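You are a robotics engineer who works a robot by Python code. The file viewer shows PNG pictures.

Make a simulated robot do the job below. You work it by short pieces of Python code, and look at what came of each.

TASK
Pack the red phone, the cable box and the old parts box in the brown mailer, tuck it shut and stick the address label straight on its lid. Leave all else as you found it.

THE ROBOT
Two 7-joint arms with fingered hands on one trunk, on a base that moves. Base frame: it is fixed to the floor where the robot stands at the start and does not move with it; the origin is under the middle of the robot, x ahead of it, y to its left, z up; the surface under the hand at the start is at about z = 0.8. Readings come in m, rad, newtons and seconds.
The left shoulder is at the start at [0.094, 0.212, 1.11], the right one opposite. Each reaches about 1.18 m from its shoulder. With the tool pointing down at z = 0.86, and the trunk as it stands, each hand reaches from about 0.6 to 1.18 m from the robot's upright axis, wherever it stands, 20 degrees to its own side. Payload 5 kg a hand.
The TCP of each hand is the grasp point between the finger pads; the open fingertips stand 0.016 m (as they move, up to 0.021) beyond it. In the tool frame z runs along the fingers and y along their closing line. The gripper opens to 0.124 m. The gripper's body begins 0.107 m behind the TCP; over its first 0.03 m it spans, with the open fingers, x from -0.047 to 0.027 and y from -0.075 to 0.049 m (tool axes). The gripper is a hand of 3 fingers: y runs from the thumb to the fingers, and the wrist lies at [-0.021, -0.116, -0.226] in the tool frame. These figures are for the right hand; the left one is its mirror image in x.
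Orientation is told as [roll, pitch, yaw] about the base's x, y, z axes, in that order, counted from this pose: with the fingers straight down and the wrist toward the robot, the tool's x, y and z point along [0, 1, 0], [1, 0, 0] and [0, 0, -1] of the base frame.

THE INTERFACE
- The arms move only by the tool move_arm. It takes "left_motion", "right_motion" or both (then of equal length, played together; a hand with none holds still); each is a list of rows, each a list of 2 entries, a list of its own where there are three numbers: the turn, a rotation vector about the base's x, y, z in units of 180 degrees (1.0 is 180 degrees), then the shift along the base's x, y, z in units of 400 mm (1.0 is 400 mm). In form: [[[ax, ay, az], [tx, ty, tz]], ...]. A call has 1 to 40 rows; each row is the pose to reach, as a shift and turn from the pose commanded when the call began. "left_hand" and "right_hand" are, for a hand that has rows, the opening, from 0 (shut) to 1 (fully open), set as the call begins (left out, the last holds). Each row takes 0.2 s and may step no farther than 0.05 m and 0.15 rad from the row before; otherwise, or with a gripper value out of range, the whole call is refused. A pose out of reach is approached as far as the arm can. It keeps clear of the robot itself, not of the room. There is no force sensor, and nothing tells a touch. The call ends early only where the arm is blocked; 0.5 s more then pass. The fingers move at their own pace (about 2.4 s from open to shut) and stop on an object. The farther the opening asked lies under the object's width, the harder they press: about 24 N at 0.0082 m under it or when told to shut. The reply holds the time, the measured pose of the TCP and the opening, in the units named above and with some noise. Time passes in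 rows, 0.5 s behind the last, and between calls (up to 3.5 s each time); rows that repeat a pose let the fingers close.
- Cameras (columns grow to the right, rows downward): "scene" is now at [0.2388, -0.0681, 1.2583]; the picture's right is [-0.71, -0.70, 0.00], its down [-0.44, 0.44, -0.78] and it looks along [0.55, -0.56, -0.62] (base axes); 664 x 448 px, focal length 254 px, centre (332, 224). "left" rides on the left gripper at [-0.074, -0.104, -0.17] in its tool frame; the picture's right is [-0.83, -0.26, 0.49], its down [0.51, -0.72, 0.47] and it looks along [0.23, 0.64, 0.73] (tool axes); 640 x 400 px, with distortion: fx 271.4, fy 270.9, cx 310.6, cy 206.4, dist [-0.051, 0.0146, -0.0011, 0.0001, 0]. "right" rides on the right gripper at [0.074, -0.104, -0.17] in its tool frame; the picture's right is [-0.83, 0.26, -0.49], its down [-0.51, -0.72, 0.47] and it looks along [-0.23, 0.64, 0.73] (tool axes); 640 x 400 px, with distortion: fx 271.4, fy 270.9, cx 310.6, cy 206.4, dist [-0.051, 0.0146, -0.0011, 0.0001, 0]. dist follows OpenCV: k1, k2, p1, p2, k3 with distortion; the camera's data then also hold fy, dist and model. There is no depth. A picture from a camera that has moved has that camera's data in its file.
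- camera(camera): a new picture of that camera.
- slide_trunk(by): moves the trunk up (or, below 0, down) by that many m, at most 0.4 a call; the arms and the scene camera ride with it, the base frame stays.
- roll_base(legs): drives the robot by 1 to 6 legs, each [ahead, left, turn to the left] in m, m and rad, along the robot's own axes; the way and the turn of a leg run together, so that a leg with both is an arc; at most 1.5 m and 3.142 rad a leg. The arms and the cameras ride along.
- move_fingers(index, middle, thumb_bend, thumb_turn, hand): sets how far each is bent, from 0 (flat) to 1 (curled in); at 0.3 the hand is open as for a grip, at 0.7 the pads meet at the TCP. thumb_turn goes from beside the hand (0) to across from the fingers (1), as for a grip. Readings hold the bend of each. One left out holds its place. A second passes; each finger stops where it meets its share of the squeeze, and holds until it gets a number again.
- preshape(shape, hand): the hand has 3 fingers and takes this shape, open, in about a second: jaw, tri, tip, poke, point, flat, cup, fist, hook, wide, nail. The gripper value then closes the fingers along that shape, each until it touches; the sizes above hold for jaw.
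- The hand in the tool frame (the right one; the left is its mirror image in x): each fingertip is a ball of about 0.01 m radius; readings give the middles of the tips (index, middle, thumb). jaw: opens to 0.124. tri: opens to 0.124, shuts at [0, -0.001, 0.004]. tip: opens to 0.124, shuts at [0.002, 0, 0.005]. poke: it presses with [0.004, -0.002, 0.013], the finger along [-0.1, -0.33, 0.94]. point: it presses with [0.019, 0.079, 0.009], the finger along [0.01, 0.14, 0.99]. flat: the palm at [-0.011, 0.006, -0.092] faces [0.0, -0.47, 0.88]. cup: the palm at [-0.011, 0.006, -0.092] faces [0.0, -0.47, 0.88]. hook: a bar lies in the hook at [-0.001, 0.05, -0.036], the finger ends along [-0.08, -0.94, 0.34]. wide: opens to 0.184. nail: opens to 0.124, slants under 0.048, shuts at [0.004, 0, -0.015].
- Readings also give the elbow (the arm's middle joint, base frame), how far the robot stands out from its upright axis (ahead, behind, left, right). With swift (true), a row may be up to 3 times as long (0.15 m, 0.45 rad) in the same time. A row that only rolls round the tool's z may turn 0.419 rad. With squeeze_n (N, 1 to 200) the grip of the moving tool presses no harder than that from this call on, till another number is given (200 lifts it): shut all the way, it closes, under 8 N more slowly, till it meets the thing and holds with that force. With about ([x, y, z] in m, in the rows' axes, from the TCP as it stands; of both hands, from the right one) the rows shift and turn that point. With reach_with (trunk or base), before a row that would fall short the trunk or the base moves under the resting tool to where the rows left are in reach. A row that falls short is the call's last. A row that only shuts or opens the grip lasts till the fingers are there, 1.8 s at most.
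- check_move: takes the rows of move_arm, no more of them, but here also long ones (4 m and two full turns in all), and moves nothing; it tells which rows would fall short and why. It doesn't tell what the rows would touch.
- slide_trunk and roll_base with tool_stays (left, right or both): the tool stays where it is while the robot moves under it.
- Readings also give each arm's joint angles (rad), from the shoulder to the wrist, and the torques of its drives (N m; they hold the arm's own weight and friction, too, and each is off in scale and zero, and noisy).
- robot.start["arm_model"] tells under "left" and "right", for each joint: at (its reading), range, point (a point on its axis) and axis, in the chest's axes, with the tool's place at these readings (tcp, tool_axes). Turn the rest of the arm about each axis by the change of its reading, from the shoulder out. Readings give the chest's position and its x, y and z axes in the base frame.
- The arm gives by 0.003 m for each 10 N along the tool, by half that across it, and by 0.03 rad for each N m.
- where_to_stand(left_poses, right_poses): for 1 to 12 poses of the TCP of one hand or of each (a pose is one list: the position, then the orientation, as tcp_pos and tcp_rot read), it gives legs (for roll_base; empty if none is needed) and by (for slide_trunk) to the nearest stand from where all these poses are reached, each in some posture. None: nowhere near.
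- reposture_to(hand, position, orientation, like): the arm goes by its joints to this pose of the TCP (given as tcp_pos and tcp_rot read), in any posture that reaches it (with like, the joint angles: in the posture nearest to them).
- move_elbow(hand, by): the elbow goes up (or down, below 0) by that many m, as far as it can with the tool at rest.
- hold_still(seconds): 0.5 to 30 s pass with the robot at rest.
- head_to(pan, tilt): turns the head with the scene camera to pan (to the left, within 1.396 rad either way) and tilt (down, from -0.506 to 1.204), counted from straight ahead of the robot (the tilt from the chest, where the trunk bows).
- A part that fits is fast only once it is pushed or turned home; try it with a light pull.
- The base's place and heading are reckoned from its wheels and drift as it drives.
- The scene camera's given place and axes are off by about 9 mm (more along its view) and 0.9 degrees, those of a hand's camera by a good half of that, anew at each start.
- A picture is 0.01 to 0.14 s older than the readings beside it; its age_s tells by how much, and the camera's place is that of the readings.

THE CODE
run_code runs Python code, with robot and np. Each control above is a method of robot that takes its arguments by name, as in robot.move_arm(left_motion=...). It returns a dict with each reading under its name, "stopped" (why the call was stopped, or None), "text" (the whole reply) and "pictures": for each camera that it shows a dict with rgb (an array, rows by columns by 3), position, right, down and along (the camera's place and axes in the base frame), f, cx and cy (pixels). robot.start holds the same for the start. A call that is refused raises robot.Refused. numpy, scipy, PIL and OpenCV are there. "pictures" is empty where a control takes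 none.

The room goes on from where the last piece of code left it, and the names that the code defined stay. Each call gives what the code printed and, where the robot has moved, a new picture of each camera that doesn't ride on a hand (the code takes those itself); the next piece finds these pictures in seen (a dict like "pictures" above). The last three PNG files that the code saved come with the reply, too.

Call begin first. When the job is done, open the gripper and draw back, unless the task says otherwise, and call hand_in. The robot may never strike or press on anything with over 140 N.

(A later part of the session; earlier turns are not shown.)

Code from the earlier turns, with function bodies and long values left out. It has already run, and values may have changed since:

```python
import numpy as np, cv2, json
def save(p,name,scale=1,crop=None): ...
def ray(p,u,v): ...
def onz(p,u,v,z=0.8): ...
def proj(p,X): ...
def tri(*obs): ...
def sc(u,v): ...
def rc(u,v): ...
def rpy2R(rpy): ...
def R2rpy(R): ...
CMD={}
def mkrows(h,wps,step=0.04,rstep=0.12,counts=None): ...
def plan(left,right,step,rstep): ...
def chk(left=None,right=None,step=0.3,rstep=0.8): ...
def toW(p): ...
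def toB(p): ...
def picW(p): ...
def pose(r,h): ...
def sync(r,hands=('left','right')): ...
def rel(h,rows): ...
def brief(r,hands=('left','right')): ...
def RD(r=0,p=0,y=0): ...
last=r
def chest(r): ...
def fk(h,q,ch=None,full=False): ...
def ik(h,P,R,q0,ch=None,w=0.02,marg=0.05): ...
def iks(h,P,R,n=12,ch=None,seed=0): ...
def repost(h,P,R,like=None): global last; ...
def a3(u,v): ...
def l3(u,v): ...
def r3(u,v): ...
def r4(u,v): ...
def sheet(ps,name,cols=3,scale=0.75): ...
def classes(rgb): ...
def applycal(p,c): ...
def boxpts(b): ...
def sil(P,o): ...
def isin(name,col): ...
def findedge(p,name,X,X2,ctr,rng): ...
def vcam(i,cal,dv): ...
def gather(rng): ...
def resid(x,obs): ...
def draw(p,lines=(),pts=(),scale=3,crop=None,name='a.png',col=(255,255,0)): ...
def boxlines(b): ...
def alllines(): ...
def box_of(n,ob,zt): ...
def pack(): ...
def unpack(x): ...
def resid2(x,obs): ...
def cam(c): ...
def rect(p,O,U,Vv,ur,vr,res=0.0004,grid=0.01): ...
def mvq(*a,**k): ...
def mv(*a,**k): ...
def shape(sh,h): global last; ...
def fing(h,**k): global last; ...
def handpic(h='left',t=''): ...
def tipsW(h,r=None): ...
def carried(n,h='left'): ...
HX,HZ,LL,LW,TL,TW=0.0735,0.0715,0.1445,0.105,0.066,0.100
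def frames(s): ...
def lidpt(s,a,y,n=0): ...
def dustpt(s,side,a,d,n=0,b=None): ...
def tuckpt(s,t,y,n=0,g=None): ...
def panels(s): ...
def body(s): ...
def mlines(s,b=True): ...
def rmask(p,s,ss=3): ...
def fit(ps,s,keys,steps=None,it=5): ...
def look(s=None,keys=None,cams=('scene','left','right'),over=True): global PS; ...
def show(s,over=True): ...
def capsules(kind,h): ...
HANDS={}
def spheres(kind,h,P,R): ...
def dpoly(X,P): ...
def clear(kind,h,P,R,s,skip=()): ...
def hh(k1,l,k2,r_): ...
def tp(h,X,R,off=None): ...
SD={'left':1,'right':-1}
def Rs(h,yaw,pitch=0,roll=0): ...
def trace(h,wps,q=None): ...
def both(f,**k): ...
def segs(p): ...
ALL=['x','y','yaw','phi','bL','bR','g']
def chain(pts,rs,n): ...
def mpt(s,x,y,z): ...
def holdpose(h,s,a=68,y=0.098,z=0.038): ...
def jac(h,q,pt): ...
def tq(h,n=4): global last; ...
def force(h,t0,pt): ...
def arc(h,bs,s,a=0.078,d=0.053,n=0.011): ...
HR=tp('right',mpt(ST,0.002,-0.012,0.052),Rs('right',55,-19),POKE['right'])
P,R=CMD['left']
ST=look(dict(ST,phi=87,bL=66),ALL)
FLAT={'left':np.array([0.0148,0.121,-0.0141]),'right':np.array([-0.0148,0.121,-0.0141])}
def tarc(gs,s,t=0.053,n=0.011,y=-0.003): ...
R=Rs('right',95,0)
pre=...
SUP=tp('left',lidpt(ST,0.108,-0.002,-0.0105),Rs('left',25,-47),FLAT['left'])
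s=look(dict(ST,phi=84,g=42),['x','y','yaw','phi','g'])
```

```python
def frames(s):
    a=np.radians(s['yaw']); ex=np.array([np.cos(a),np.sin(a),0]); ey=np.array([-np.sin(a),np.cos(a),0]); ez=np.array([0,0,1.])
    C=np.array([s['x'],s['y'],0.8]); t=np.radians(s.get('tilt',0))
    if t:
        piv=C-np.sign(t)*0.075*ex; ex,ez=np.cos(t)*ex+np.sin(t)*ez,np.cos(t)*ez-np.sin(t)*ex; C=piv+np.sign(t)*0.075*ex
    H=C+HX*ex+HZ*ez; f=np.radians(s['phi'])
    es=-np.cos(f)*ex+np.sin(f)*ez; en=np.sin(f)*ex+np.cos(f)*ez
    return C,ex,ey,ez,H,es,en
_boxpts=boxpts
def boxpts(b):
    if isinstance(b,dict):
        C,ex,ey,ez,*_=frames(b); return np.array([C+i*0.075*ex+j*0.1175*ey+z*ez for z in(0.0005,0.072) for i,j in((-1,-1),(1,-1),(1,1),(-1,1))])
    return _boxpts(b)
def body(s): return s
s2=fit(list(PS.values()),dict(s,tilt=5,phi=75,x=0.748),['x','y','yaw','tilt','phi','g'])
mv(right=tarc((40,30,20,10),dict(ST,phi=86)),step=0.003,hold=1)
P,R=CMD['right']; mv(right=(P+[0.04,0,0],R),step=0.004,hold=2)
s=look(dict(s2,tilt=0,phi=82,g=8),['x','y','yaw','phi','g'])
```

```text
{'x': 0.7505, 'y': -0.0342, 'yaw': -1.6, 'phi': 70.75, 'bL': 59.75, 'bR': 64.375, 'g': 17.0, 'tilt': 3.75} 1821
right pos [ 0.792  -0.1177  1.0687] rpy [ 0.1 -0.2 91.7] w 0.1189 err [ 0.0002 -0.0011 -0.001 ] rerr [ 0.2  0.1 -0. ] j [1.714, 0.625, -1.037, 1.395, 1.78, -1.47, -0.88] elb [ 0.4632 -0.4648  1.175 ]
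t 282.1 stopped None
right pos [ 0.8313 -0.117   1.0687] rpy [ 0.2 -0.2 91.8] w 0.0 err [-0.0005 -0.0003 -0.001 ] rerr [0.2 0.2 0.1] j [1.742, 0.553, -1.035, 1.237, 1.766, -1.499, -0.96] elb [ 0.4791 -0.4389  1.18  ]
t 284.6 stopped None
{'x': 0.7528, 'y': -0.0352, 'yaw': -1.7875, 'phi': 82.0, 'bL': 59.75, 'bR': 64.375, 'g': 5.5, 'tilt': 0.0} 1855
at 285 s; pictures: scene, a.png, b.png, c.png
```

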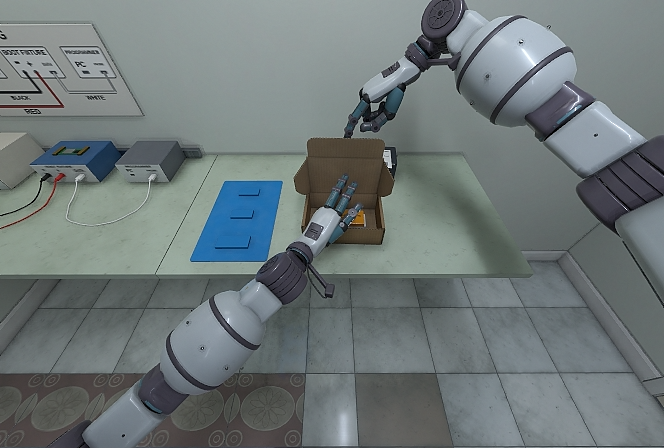

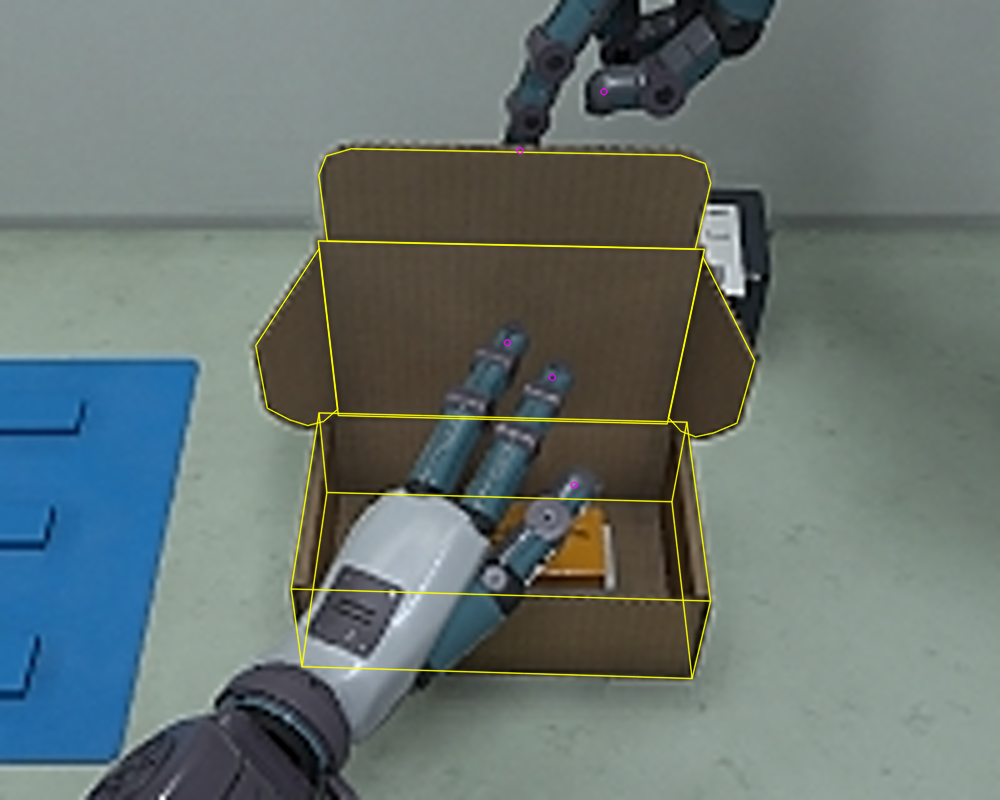

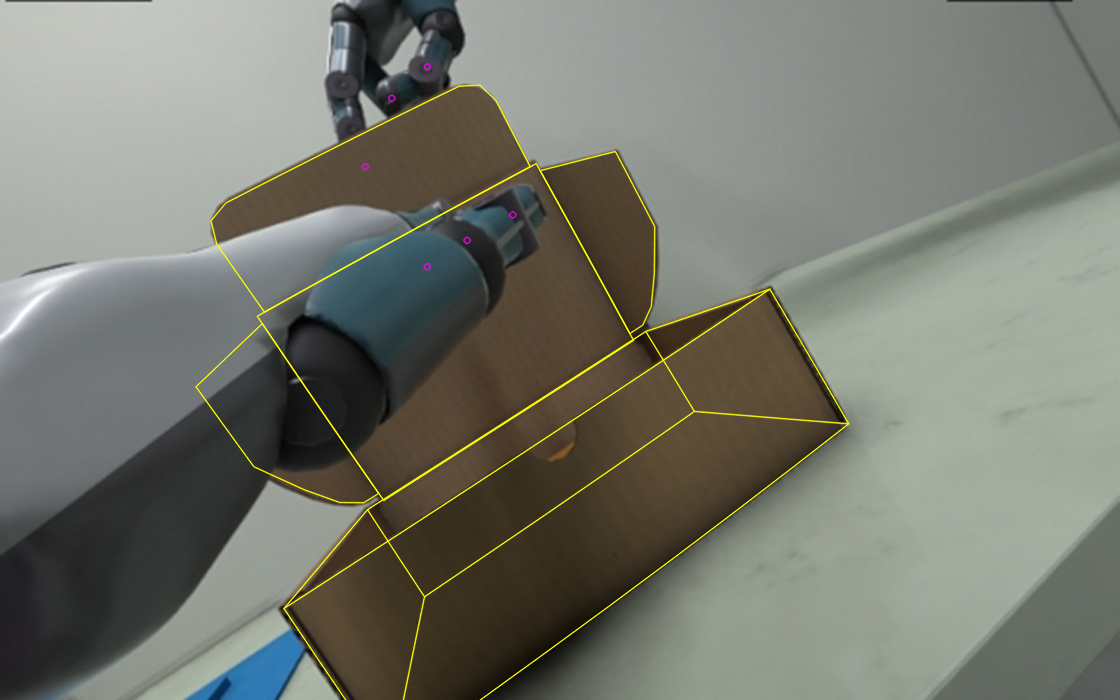

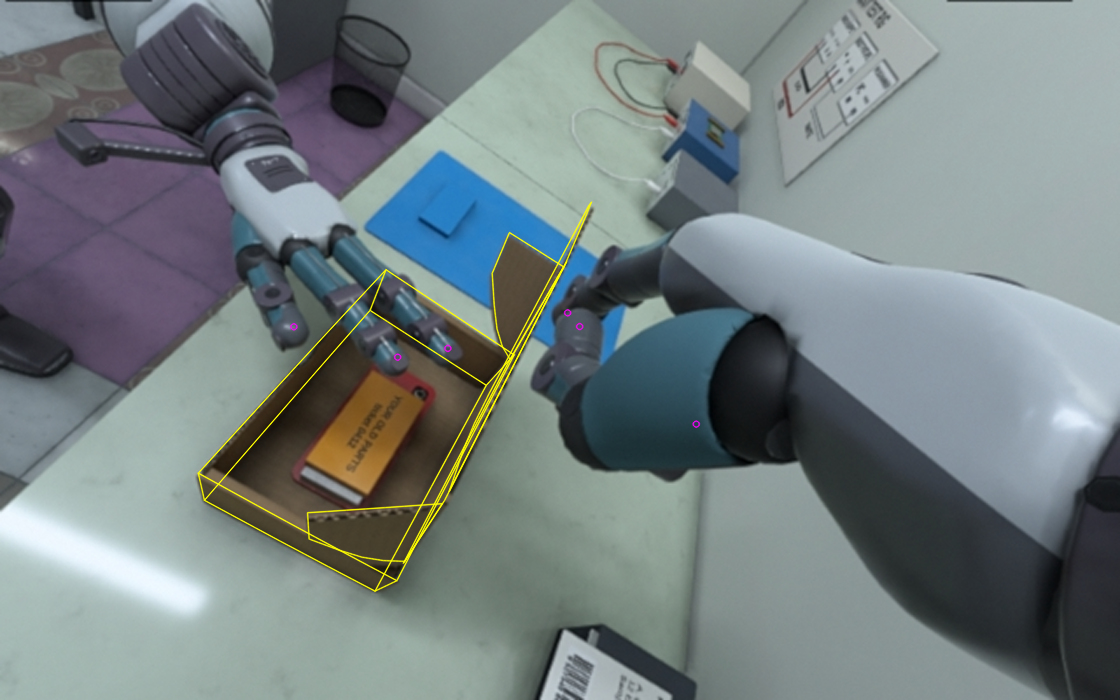

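```python
ST=dict(s)
SUP=tp('left',lidpt(ST,0.133,-0.002,-0.0105),Rs('left',25,-49),FLAT['left'])
print(clear('flat','left',*SUP,dict(ST,g=70),('mid2',)))
mv(left=[(SUP[0]+[-0.015,0,0],SUP[1]),SUP],step=0.008,quiet=True)
mv(right=tp('right',tuckpt(ST,0.055,-0.002,0.016),Rs('right',93,0)),step=0.01,quiet=True)
def tarc(gs,s,t=0.053,n=0.011,y=-0.002): return [tp('right',tuckpt(s,t,y,n,g=g),Rs('right',95-0.33*g,0)) for g in gs]
mv(right=tarc((6,),ST,0.055)+tarc((16,),ST,0.054)+tarc((26,),ST,0.053)+tarc((36,),ST,0.052),step=0.004,hold=1)
s=look(dict(ST,phi=78,g=25),['x','y','yaw','phi','g','tilt'])
```

```text
{'lid': (16, 'mid1'), 'T': (17, 'idx2')}
right pos [ 0.7893 -0.1188  1.0613] rpy [ 0.  -0.5 82.7] w 0.0001 err [ 0.002  -0.0002  0.0017] rerr [ 0.5 -0.1 -0.4] j [1.689, 0.672, -1.038, 1.478, 1.716, -1.375, -0.716] elb [ 0.4492 -0.4861  1.1659]
t 290.3 stopped None
{'x': 0.7773, 'y': -0.0347, 'yaw': 1.025, 'phi': 73.75, 'bL': 59.75, 'bR': 64.375, 'g': 20.625, 'tilt': 1.25} 1309
at 290 s; pictures: scene, a.png, b.png, c.png
```

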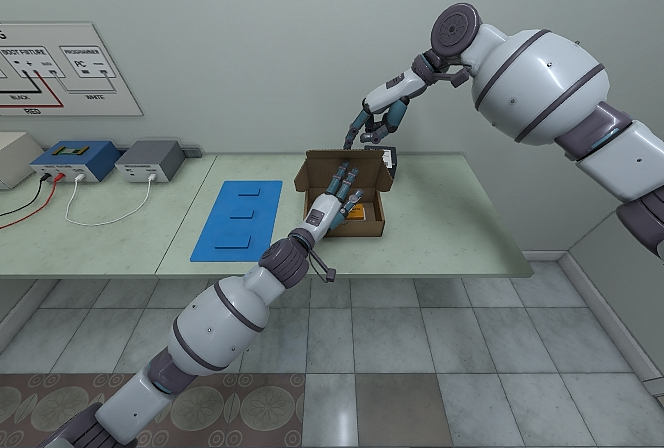

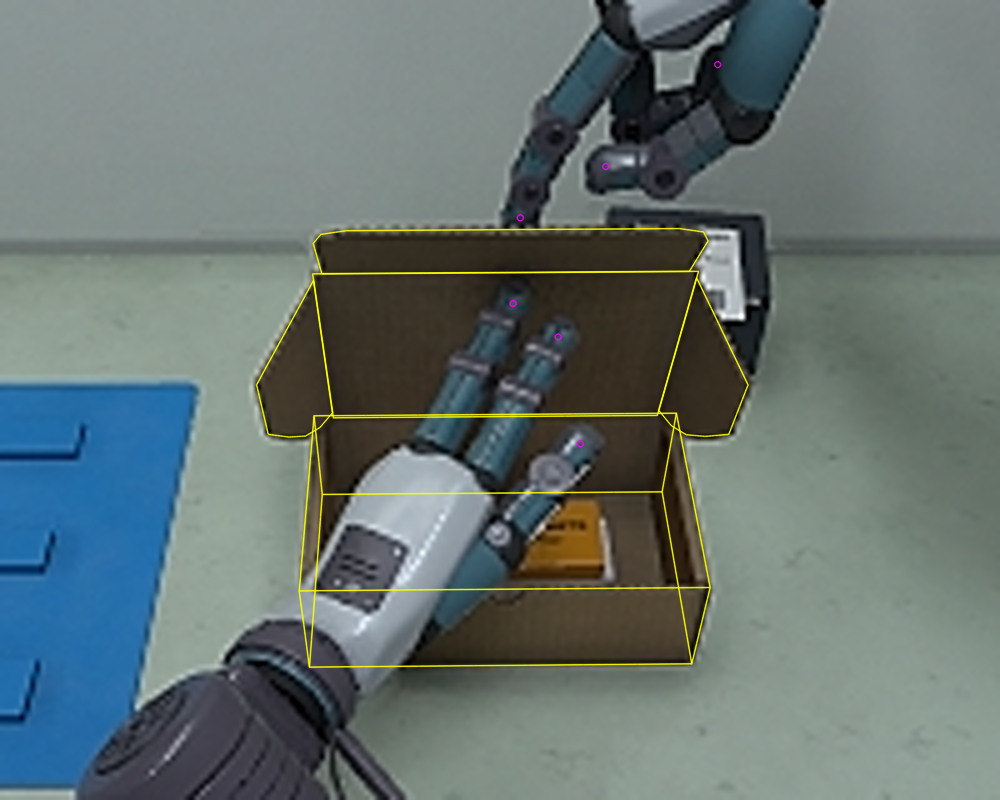

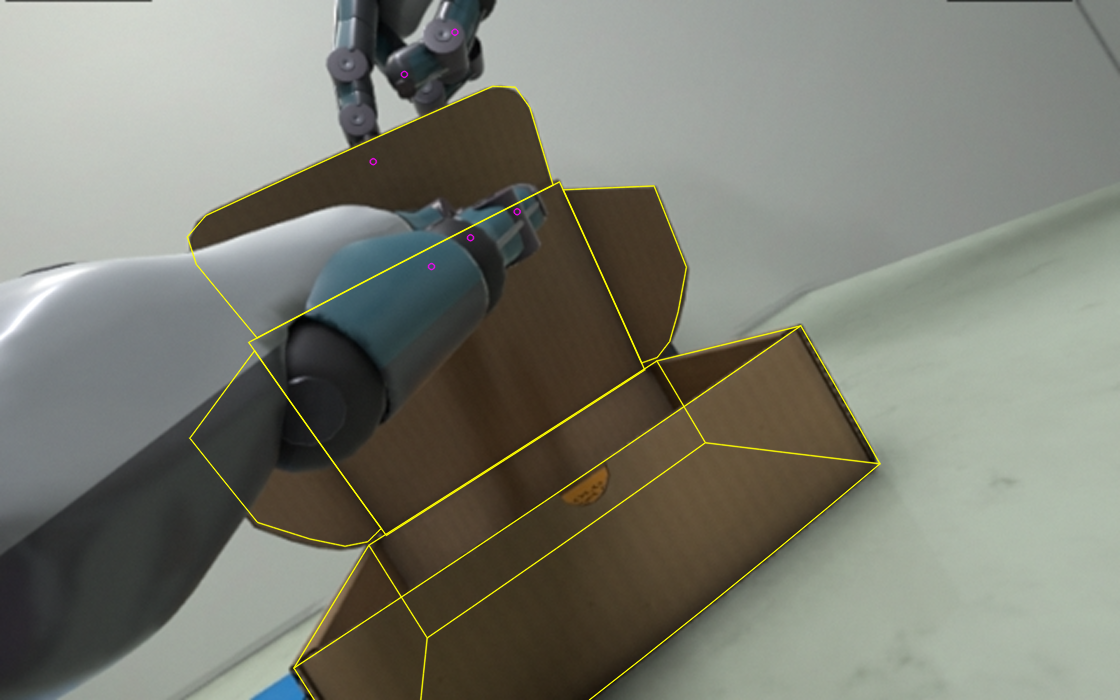

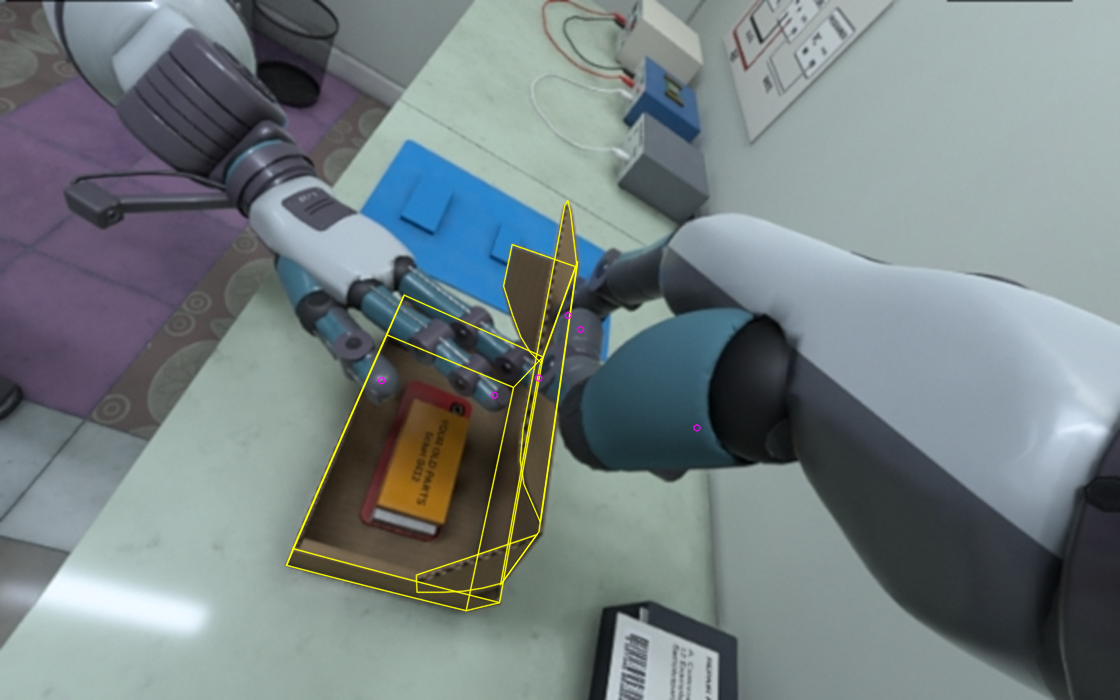

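```python
P,R=CMD['right']; mv(right=[(P+[0.03,0,0.01],R),(P+[0.075,0,0.015],R)],step=0.004,hold=1,quiet=True)
P,R=CMD['left']; mv(left=[(P+[-0.03,0,-0.01],R),(P+[-0.17,0.06,-0.02],R),([0.58,0.26,0.99],Rs('left',45,-25))],quiet=True)
P,R=CMD['right']; mv(right=[(P+[0,0,0.05],R),([0.78,-0.30,1.10],Rs('right',80,-5))],quiet=True)
shape('point','left')
mv(left=([0.72,0.27,1.0],Rs('left',75,-15)),hold=1,quiet=True)
ST=look(dict(s,tilt=0,phi=82,g=8),ALL)
```

```text
{'x': 0.7783, 'y': -0.0357, 'yaw': 0.7437, 'phi': 82.5, 'bL': 59.75, 'bR': 64.375, 'g': 8.0, 'tilt': 0.0} 221
at 303 s; pictures: scene, a.png, b.png, c.png
```

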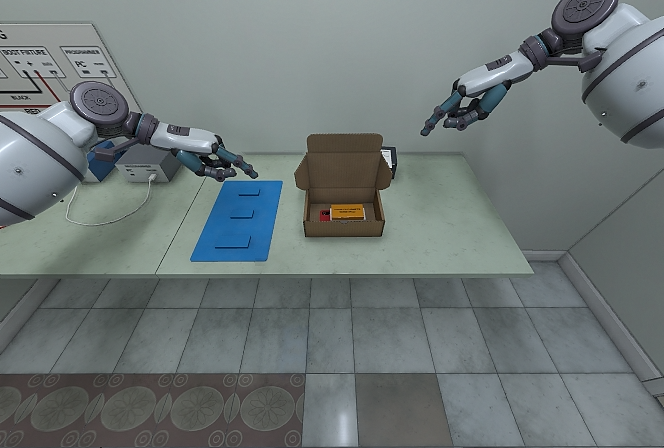

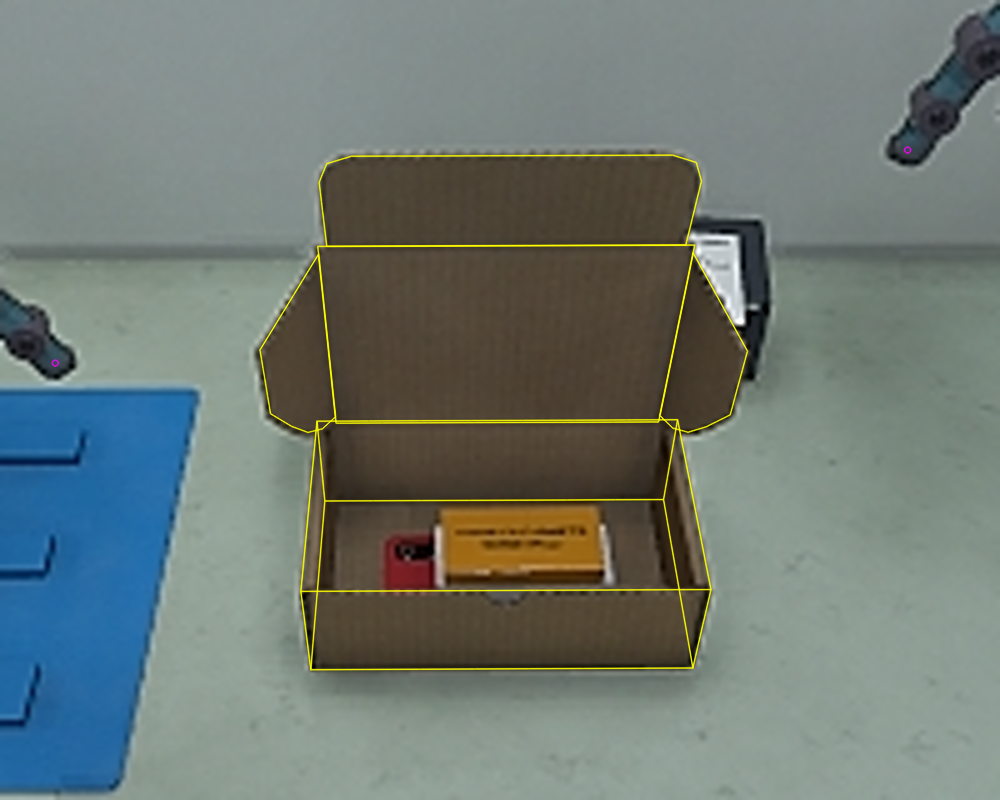

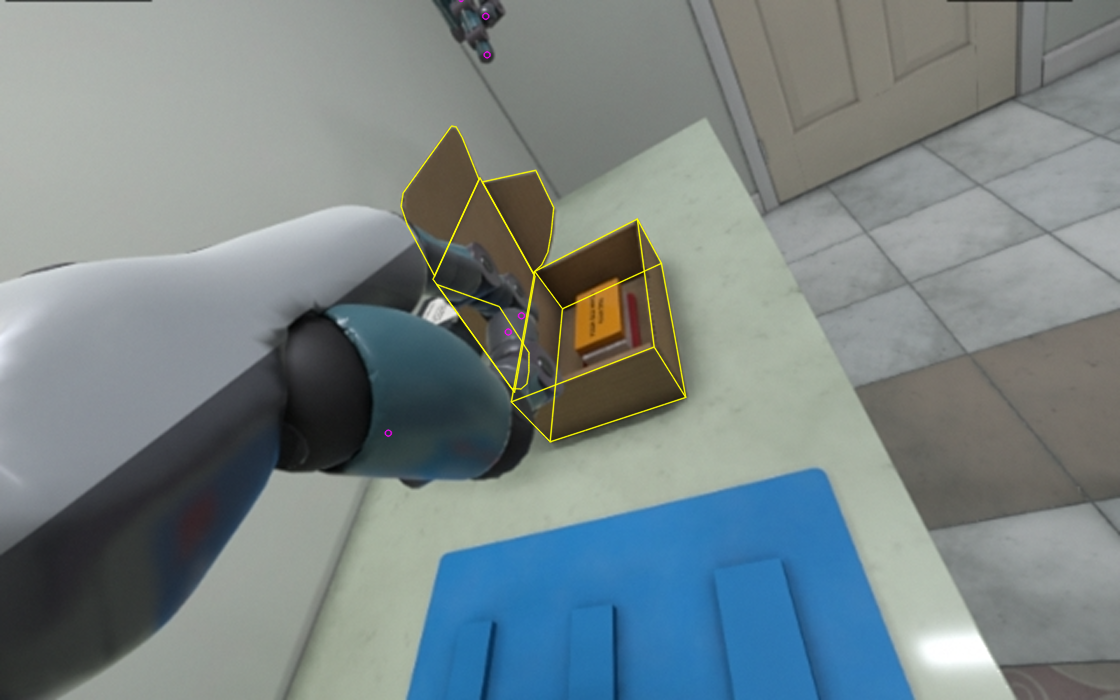

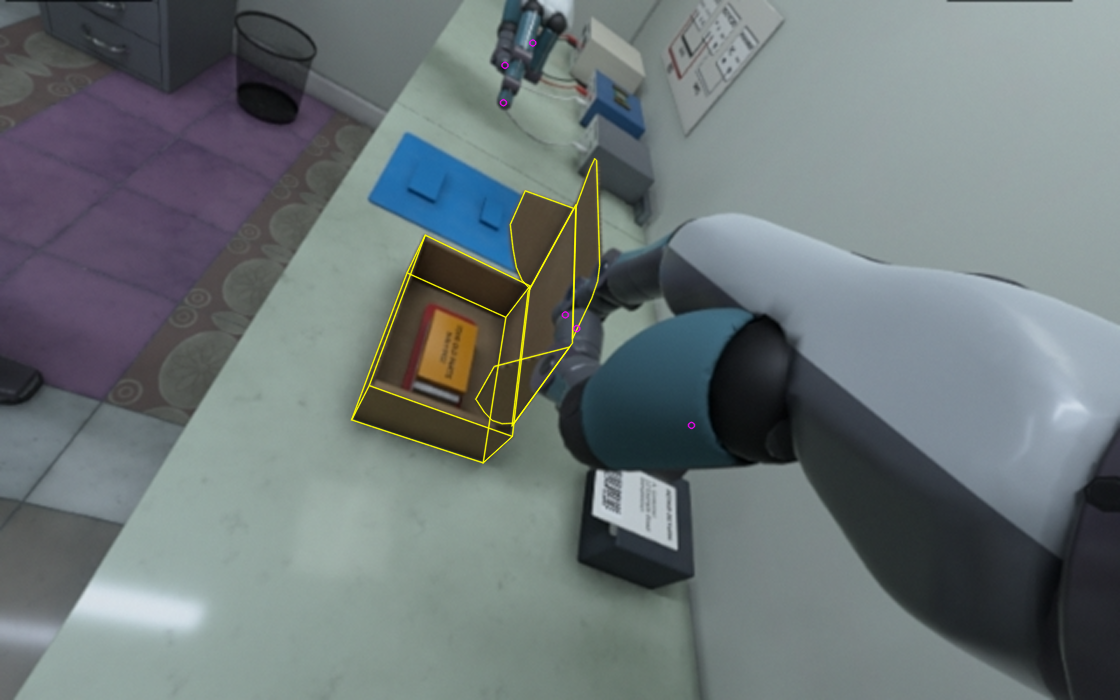

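```python
def back(h,s,y,z=0.045,gap=0,yaw=100,pitch=-20,roll=0): return tp(h,mpt(s,0.0848+gap,y,z),Rs(h,yaw,pitch,roll))
for yw,pt,rl in ((90,-20,0),(100,-20,0),(105,-10,0),(95,-20,10),(95,-20,-10)):
    print(yw,pt,rl,clear('point','left',*back('left',ST,0.09,yaw=yw,pitch=pt,roll=rl),ST,('idx2',)),clear('point','left',*back('left',ST,0.01,yaw=yw,pitch=pt,roll=rl),ST,('idx2',)))
    trace('left',[back('left',ST,0.09,yaw=yw,pitch=pt,roll=rl),back('left',dict(ST,x=0.715),0.01,yaw=yw,pitch=pt,roll=rl)])
    trace('right',[back('right',ST,-0.09,yaw=yw,pitch=pt,roll=rl)])
S,N=spheres('point','right',*back('right',ST,-0.09,gap=0.015,yaw=90)); print(S[:,0].max(),(S[:,0]+S[:,3]).max(), (S[:,0]+S[:,3])[S[:,2]-S[:,3]<0.89].max())
```

```text
90 -20 0 {'lid': (1, 'idx1'), 'L': (3, 'idx1'), 'wB': (-2, 'idx1'), 'wL': (-1, 'idx0')} {'lid': (-1, 'th2'), 'L': (4, 'th0'), 'wB': (-9, 'th1'), 'wL': (-5, 'th0')}
left [ 1.49  0.39 -0.94  0.69  1.97 -1.36 -1.57] marg 0.65 0.0 0.0
left [ 1.37  0.47 -0.97  1.08  1.92 -1.18 -1.34] marg 0.83 0.0 0.0
right [ 1.49  0.43 -0.88  0.61  1.95 -1.44 -1.65] marg 0.57 0.0 0.0
100 -20 0 {'lid': (4, 'idx1'), 'L': (6, 'idx1'), 'wB': (-1, 'idx1'), 'wL': (3, 'idx1')} {'lid': (3, 'idx1'), 'L': (19, 'th0'), 'wB': (-1, 'idx1'), 'wL': (13, 'th0')}
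left [ 1.65  0.16 -0.95  0.16  1.93 -1.58 -1.9 ] marg 0.12 0.0032 0.02
left [ 1.44  0.35 -0.95  0.85  1.93 -1.38 -1.53] marg 0.62 0.0 0.0
right [ 1.65  0.24 -0.91  0.16  1.9  -1.62 -1.95] marg 0.12 0.0064 0.04
105 -10 0 {'lid': (3, 'idx1'), 'L': (5, 'idx1'), 'wB': (0, 'idx1'), 'wL': (7, 'idx1')} {'lid': (3, 'idx1'), 'L': (22, 'th1'), 'wB': (0, 'idx1'), 'wL': (23, 'th0')}
left [ 1.71  0.12 -1.05  0.16  1.83 -1.59 -1.9 ] marg 0.12 0.0026 0.017
left [ 1.53  0.33 -1.05  0.85  1.83 -1.43 -1.5 ] marg 0.58 0.0 0.0
right [ 1.71  0.2  -1.01  0.16  1.8  -1.63 -1.95] marg 0.12 0.0048 0.031
95 -20 10 {'lid': (6, 'idx1'), 'L': (9, 'idx1'), 'wB': (1, 'idx1'), 'wL': (7, 'idx1')} {'lid': (6, 'idx1'), 'L': (20, 'th0'), 'wB': (1, 'idx1'), 'wL': (14, 'th0')}
left [ 1.65  0.16 -0.96  0.16  1.92 -1.6  -1.76] marg 0.12 0.0102 0.065
left [ 1.47  0.3  -0.96  0.73  1.94 -1.47 -1.45] marg 0.53 0.0 0.0
right [ 1.65  0.23 -0.93  0.16  1.89 -1.64 -1.81] marg 0.12 0.0134 0.084
95 -20 -10 {'lid': (-2, 'idx1'), 'L': (0, 'idx1'), 'wB': (-6, 'idx1'), 'wL': (-5, 'idx0')} {'lid': (-6, 'palm'), 'L': (-6, 'palm'), 'wB': (-9, 'th2'), 'wL': (-6, 'th0')}
left [ 1.45  0.44 -0.92  0.82  1.96 -1.27 -1.67] marg 0.74 0.0 0.0
left [ 1.35  0.5  -0.96  1.16  1.89 -1.1  -1.45] marg 0.9 0.0 0.0
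right [ 1.44  0.48 -0.85  0.75  1.95 -1.35 -1.74] marg 0.65 0.0 0.0
0.919209838756414 0.9752098387564141 0.924209838756414
at 303 s; pictures: none, as the robot has not moved
```

```python
kw=dict(z=0.05,yaw=88,pitch=-12)
both(lambda h:[back(h,ST,SD[h]*0.20,gap=0.0,**dict(kw,z=0.16)),back(h,ST,SD[h]*0.15,gap=0.01,**dict(kw,z=0.10)),back(h,ST,SD[h]*0.092,gap=0.01,**kw)],step=0.025)
T=dict(ST,x=0.718,yaw=0.)
both(lambda h:[back(h,ST,SD[h]*0.092,**kw),back(h,T,SD[h]*0.092,**kw)],step=0.006)
both(lambda h:[back(h,T,SD[h]*0.092,gap=0.008,**kw)],step=0.006,quiet=True,hold=1)
ST=look(T,['x','y','yaw','phi'])
```

```text
left pos [0.8888 0.1364 0.8343] rpy [ -0.1 -12.1 -87.9] w 0.0 err [0.0007 0.001  0.0007] rerr [-0.1  0.1  0.1] j [1.518, 0.412, -0.981, 0.78, 1.847, -1.316, -1.429] elb [0.4717 0.3745 1.0779]
right pos [ 0.8912 -0.2047  0.8322] rpy [  0.2 -12.1  87.9] w 0.0001 err [ 0.0006 -0.0004 -0.0014] rerr [ 0.1  0.2 -0. ] j [1.522, 0.464, -0.951, 0.721, 1.866, -1.377, -1.51] elb [ 0.4676 -0.4     1.085 ]
t 306.3 stopped None
left pos [0.8194 0.1335 0.8324] rpy [ -0.1 -12.1 -87.9] w 0.0 err [ 0.0003 -0.0007 -0.0012] rerr [-0.1  0.1  0.1] j [1.407, 0.578, -0.988, 1.147, 1.84, -1.227, -1.265] elb [0.4222 0.4489 1.0526]
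right pos [ 0.819  -0.205   0.8338] rpy [  0.1 -12.1  87.8] w 0.0001 err [-0.0001  0.0005  0.0002] rerr [ 0.1  0.1 -0.2] j [1.391, 0.648, -0.944, 1.115, 1.876, -1.285, -1.342] elb [ 0.4057 -0.4787  1.057 ]
t 309.4 stopped None
{'x': 0.7177, 'y': -0.0355, 'yaw': 0.75, 'phi': 83.75, 'bL': 59.75, 'bR': 64.375, 'g': 8.0, 'tilt': 0.0} 818
at 310 s; pictures: scene, a.png, b.png, c.png
```

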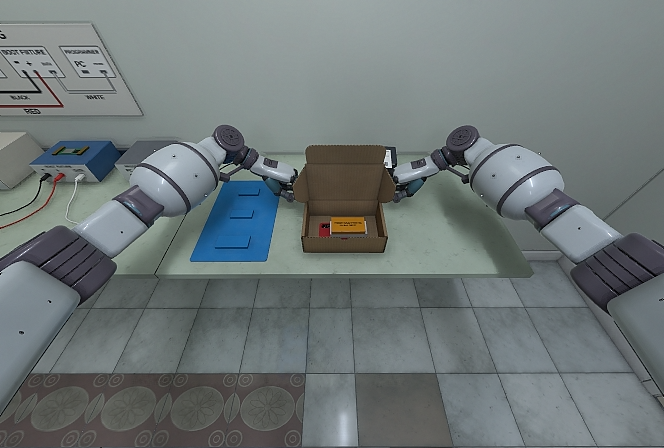

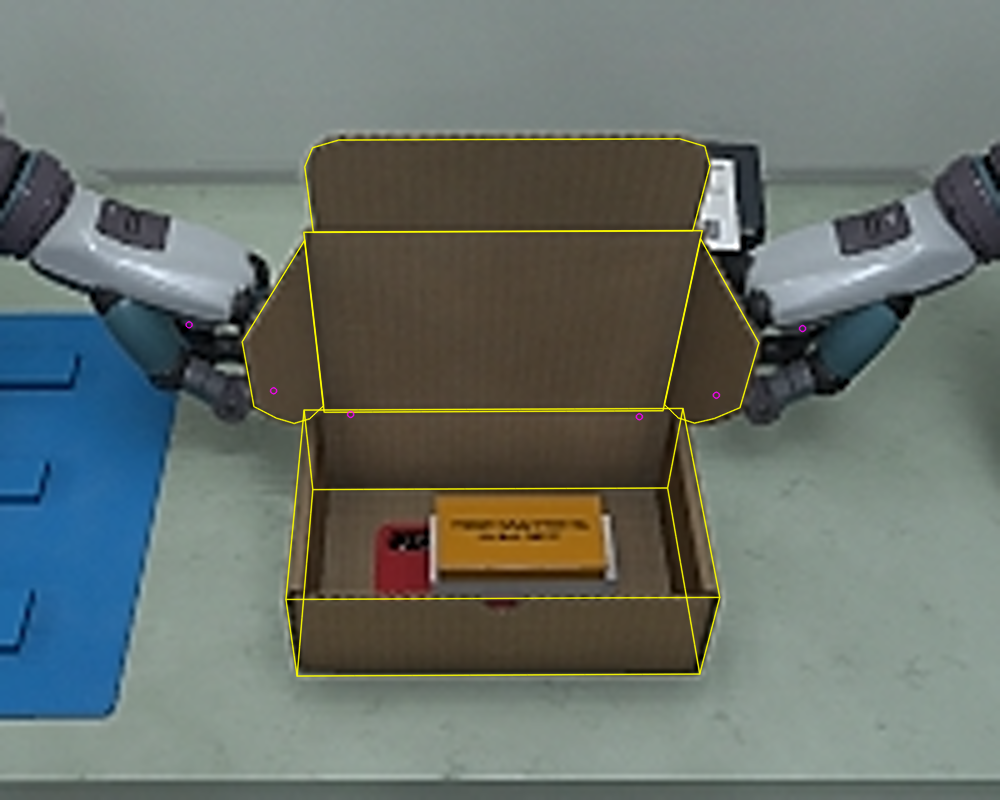

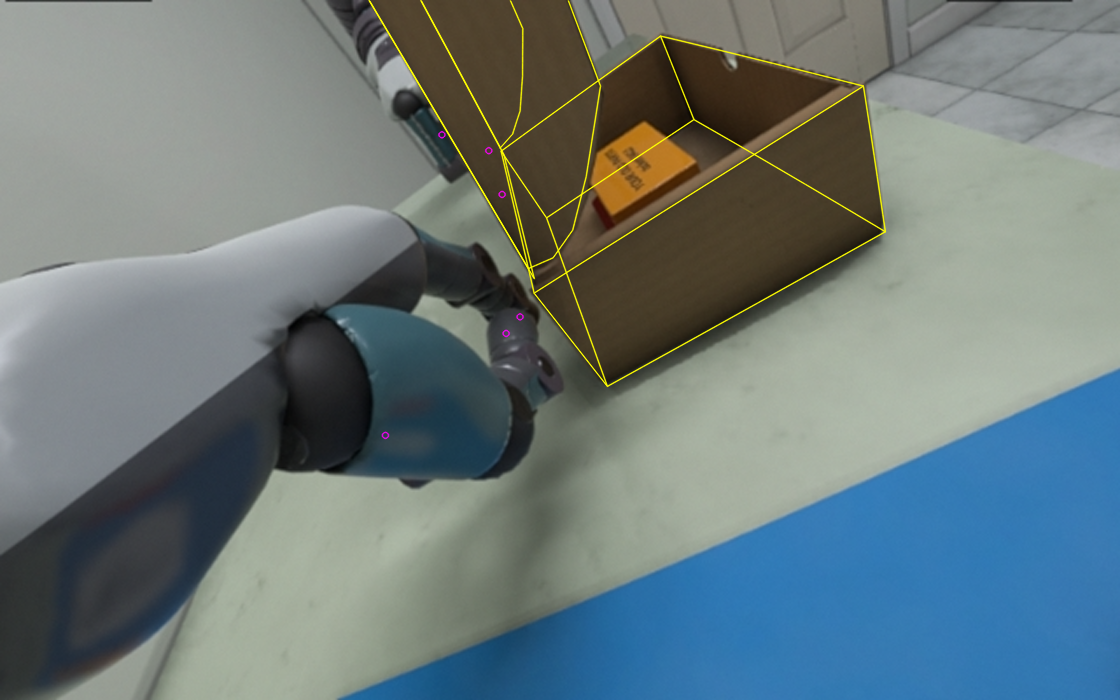

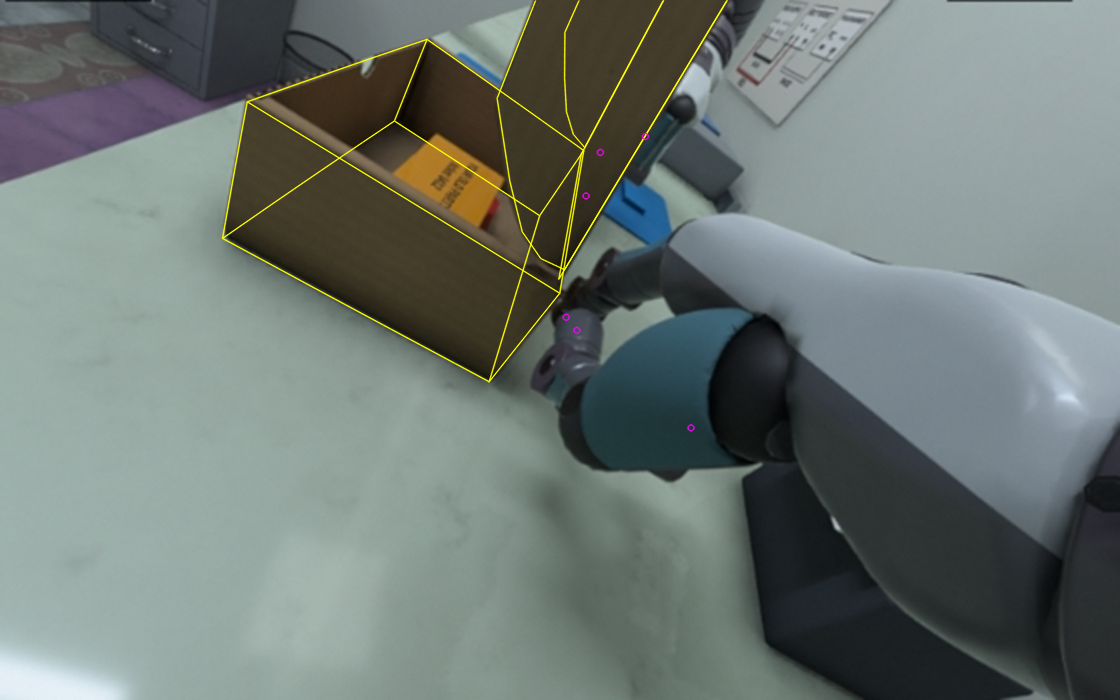

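```python
ST.update(phi=82.5,yaw=0.5)
kb=dict(z=0.05,yaw=100,pitch=-12)
print(clear('point','left',*back('left',ST,0.02,**kb),dict(ST,phi=90),('idx2',)))
mv(right=[back('right',ST,-0.16,gap=0.012,**dict(kw,z=0.11)),back('right',ST,-0.20,gap=0.0,**dict(kw,z=0.27))],step=0.03,quiet=True)
mv(left=[back('left',ST,0.092,gap=0.008,**kb),back('left',ST,0.02,gap=0.008,**kb),back('left',ST,0.02,gap=0.0005,**kb)],step=0.012)
def edge(s,g,y=0.015,dz=0,r=0.0095,tilt=10):
    t=np.radians(tilt); return tuckpt(s,TL,y,0.0008,g=g)+r*np.array([-np.sin(t),0,np.cos(t)])+[0,0,dz]
RE=Rs('right',85,0)
mv(right=[tp('right',edge(ST,8,y=-0.05,dz=0.04),RE),tp('right',edge(ST,8,dz=0.03),RE),tp('right',edge(ST,8,dz=0.006),RE)],step=0.025,hold=2)
print(last['right_fingertips'],tipsW('right')[0],edge(ST,8,dz=0.006))
s=look(ST,['x','y','yaw','phi','g'])
```

```text
{'lid': (1, 'idx1'), 'L': (11, 'th1'), 'wB': (-1, 'idx1'), 'wL': (13, 'th1')}
left pos [0.8344 0.0572 0.833 ] rpy [   0.1  -11.7 -100. ] w 0.0 err [-0.0006 -0.0009 -0.0006] rerr [ 0.2 -0.2  0. ] j [1.496, 0.393, -1.042, 0.939, 1.857, -1.358, -1.433] elb [0.4698 0.3652 1.0651]
t 315.2 stopped None
right pos [ 0.7645 -0.1014  1.0937] rpy [ 0.2 -0.1 84.9] w 0.0001 err [-0.0013 -0.001  -0.0002] rerr [ 0.1  0.2 -0.1] j [1.716, 0.665, -1.026, 1.536, 1.733, -1.415, -0.67] elb [ 0.4508 -0.4847  1.174 ]
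t 318.2 stopped None
[[0.0188, 0.0771, -0.0001], [-0.0141, -0.009, -0.0687], [0.0231, 0.0383, -0.0332]] [ 0.7526 -0.023   1.094 ] [ 0.7537 -0.0201  1.0939]
{'x': 0.7205, 'y': -0.0347, 'yaw': 0.5, 'phi': 83.0, 'bL': 59.75, 'bR': 64.375, 'g': 5.5, 'tilt': 0.0} 1692
at 318 s; pictures: scene, a.png, b.png, c.png
```

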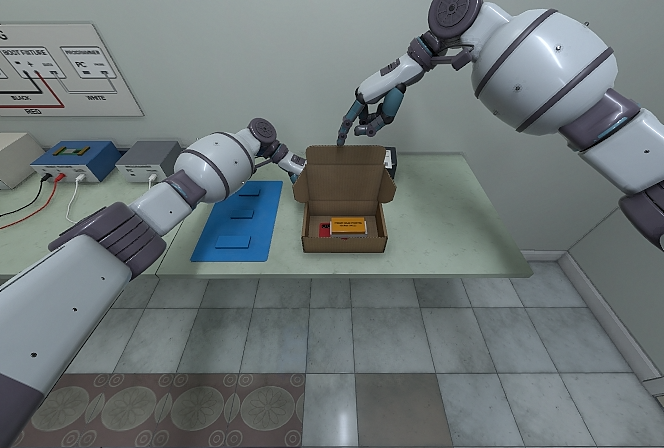

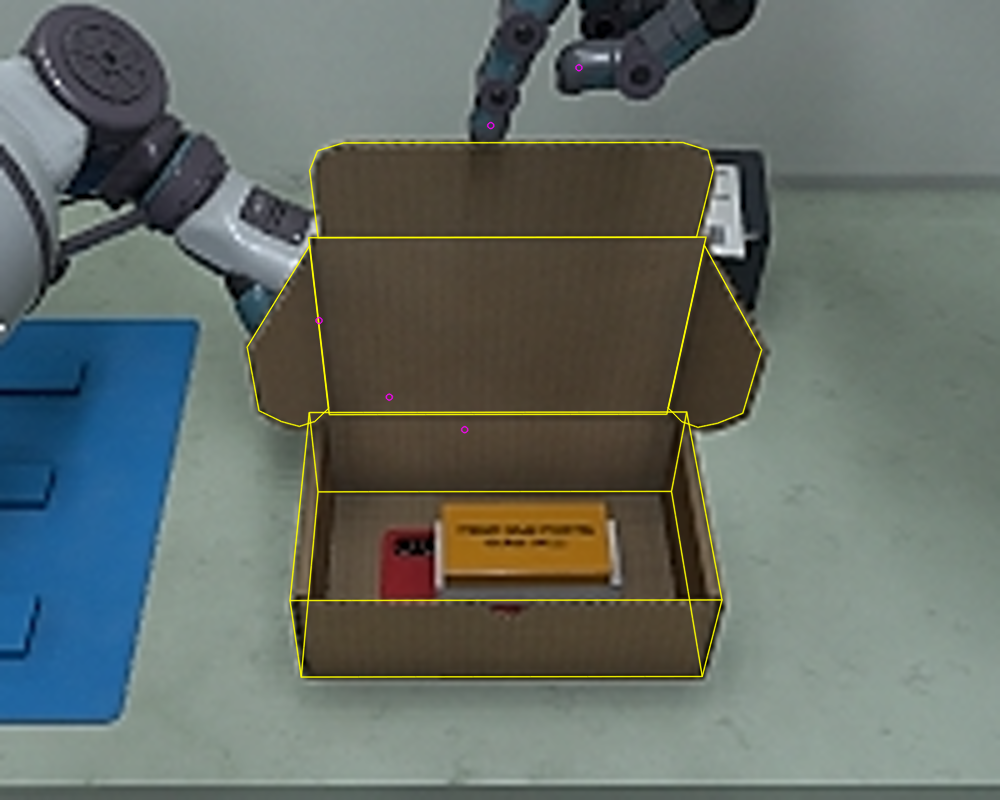

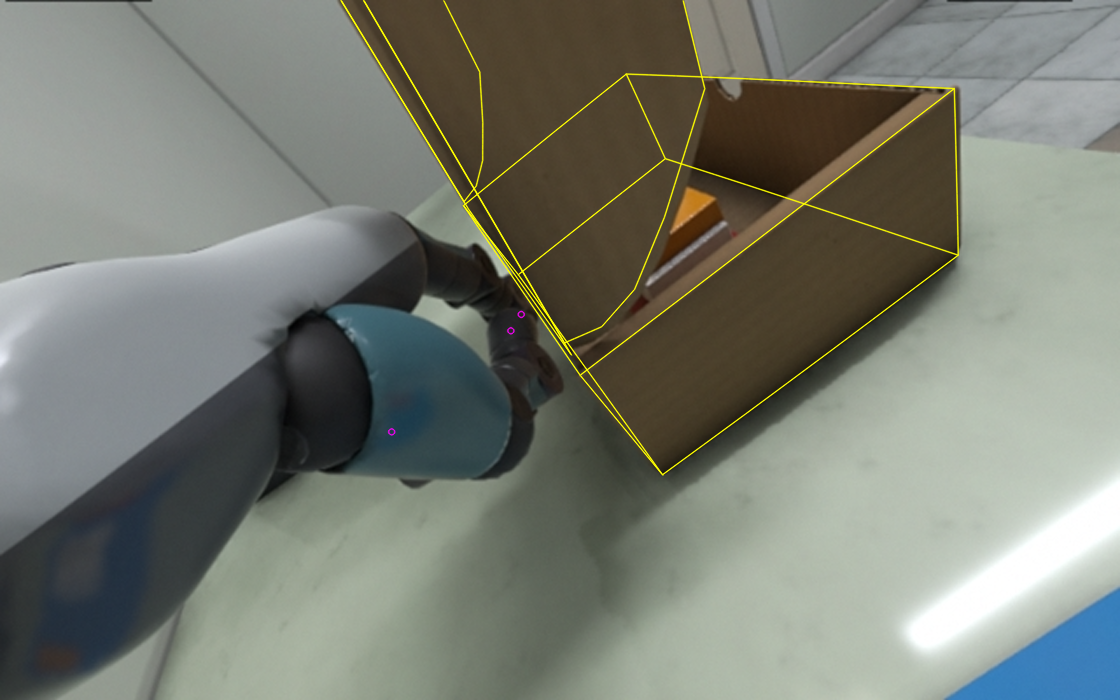

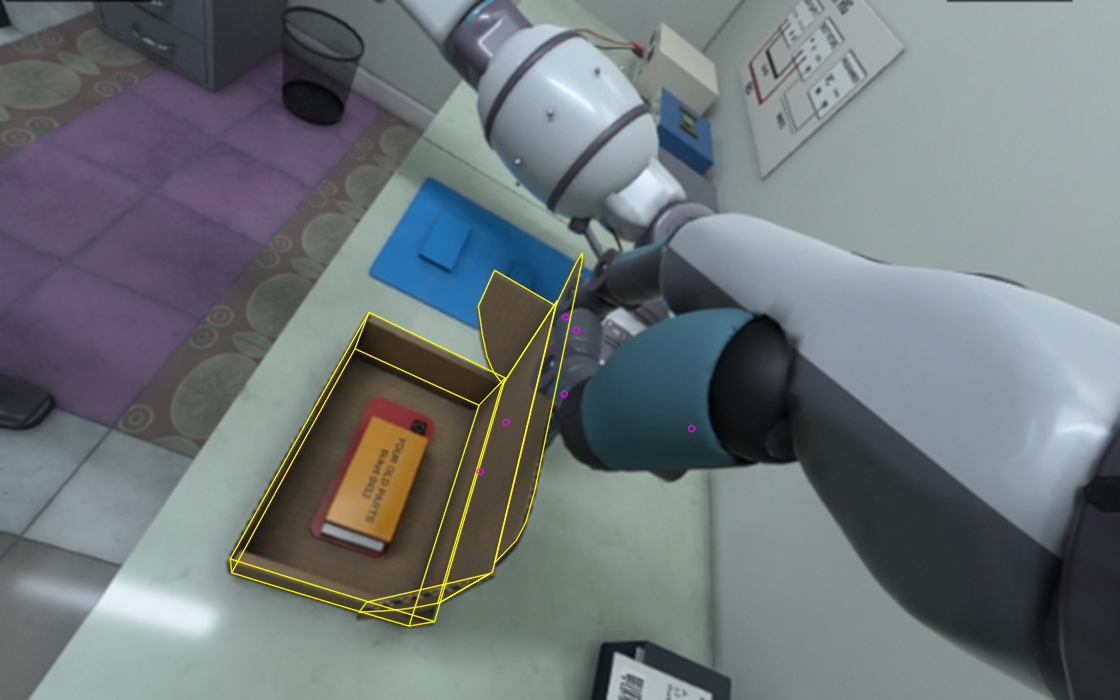

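```python
p=PS['right']; tipR=tipsW('right')[0]
print('edge old',tuckpt(ST,TL,0),'new',tuckpt(s,TL,0),'tip',tipR)
im=rect(p,[0.75,-0.035,1.079],[1,0,0],[0,1,0],(-0.04,0.05),(-0.11,0.11),0.00025); 
im2=draw(p,[],[tipR],scale=6,crop=(270,120,380,330),name=None)
sheet([im,im2],'a.png',2,1)
draw(PS['scene'],[[tuckpt(ST,TL,0.08),tuckpt(ST,TL,0.03)],[tuckpt(s,TL,-0.08),tuckpt(s,TL,-0.03)]],[tipR],scale=10,crop=(300,115,395,185),name='b.png')
```

```text
edge old [ 0.7547 -0.0351  1.0784] new [ 0.7621 -0.0343  1.0794] tip [ 0.7526 -0.023   1.094 ]
at 318 s; pictures: a.png, b.png
```

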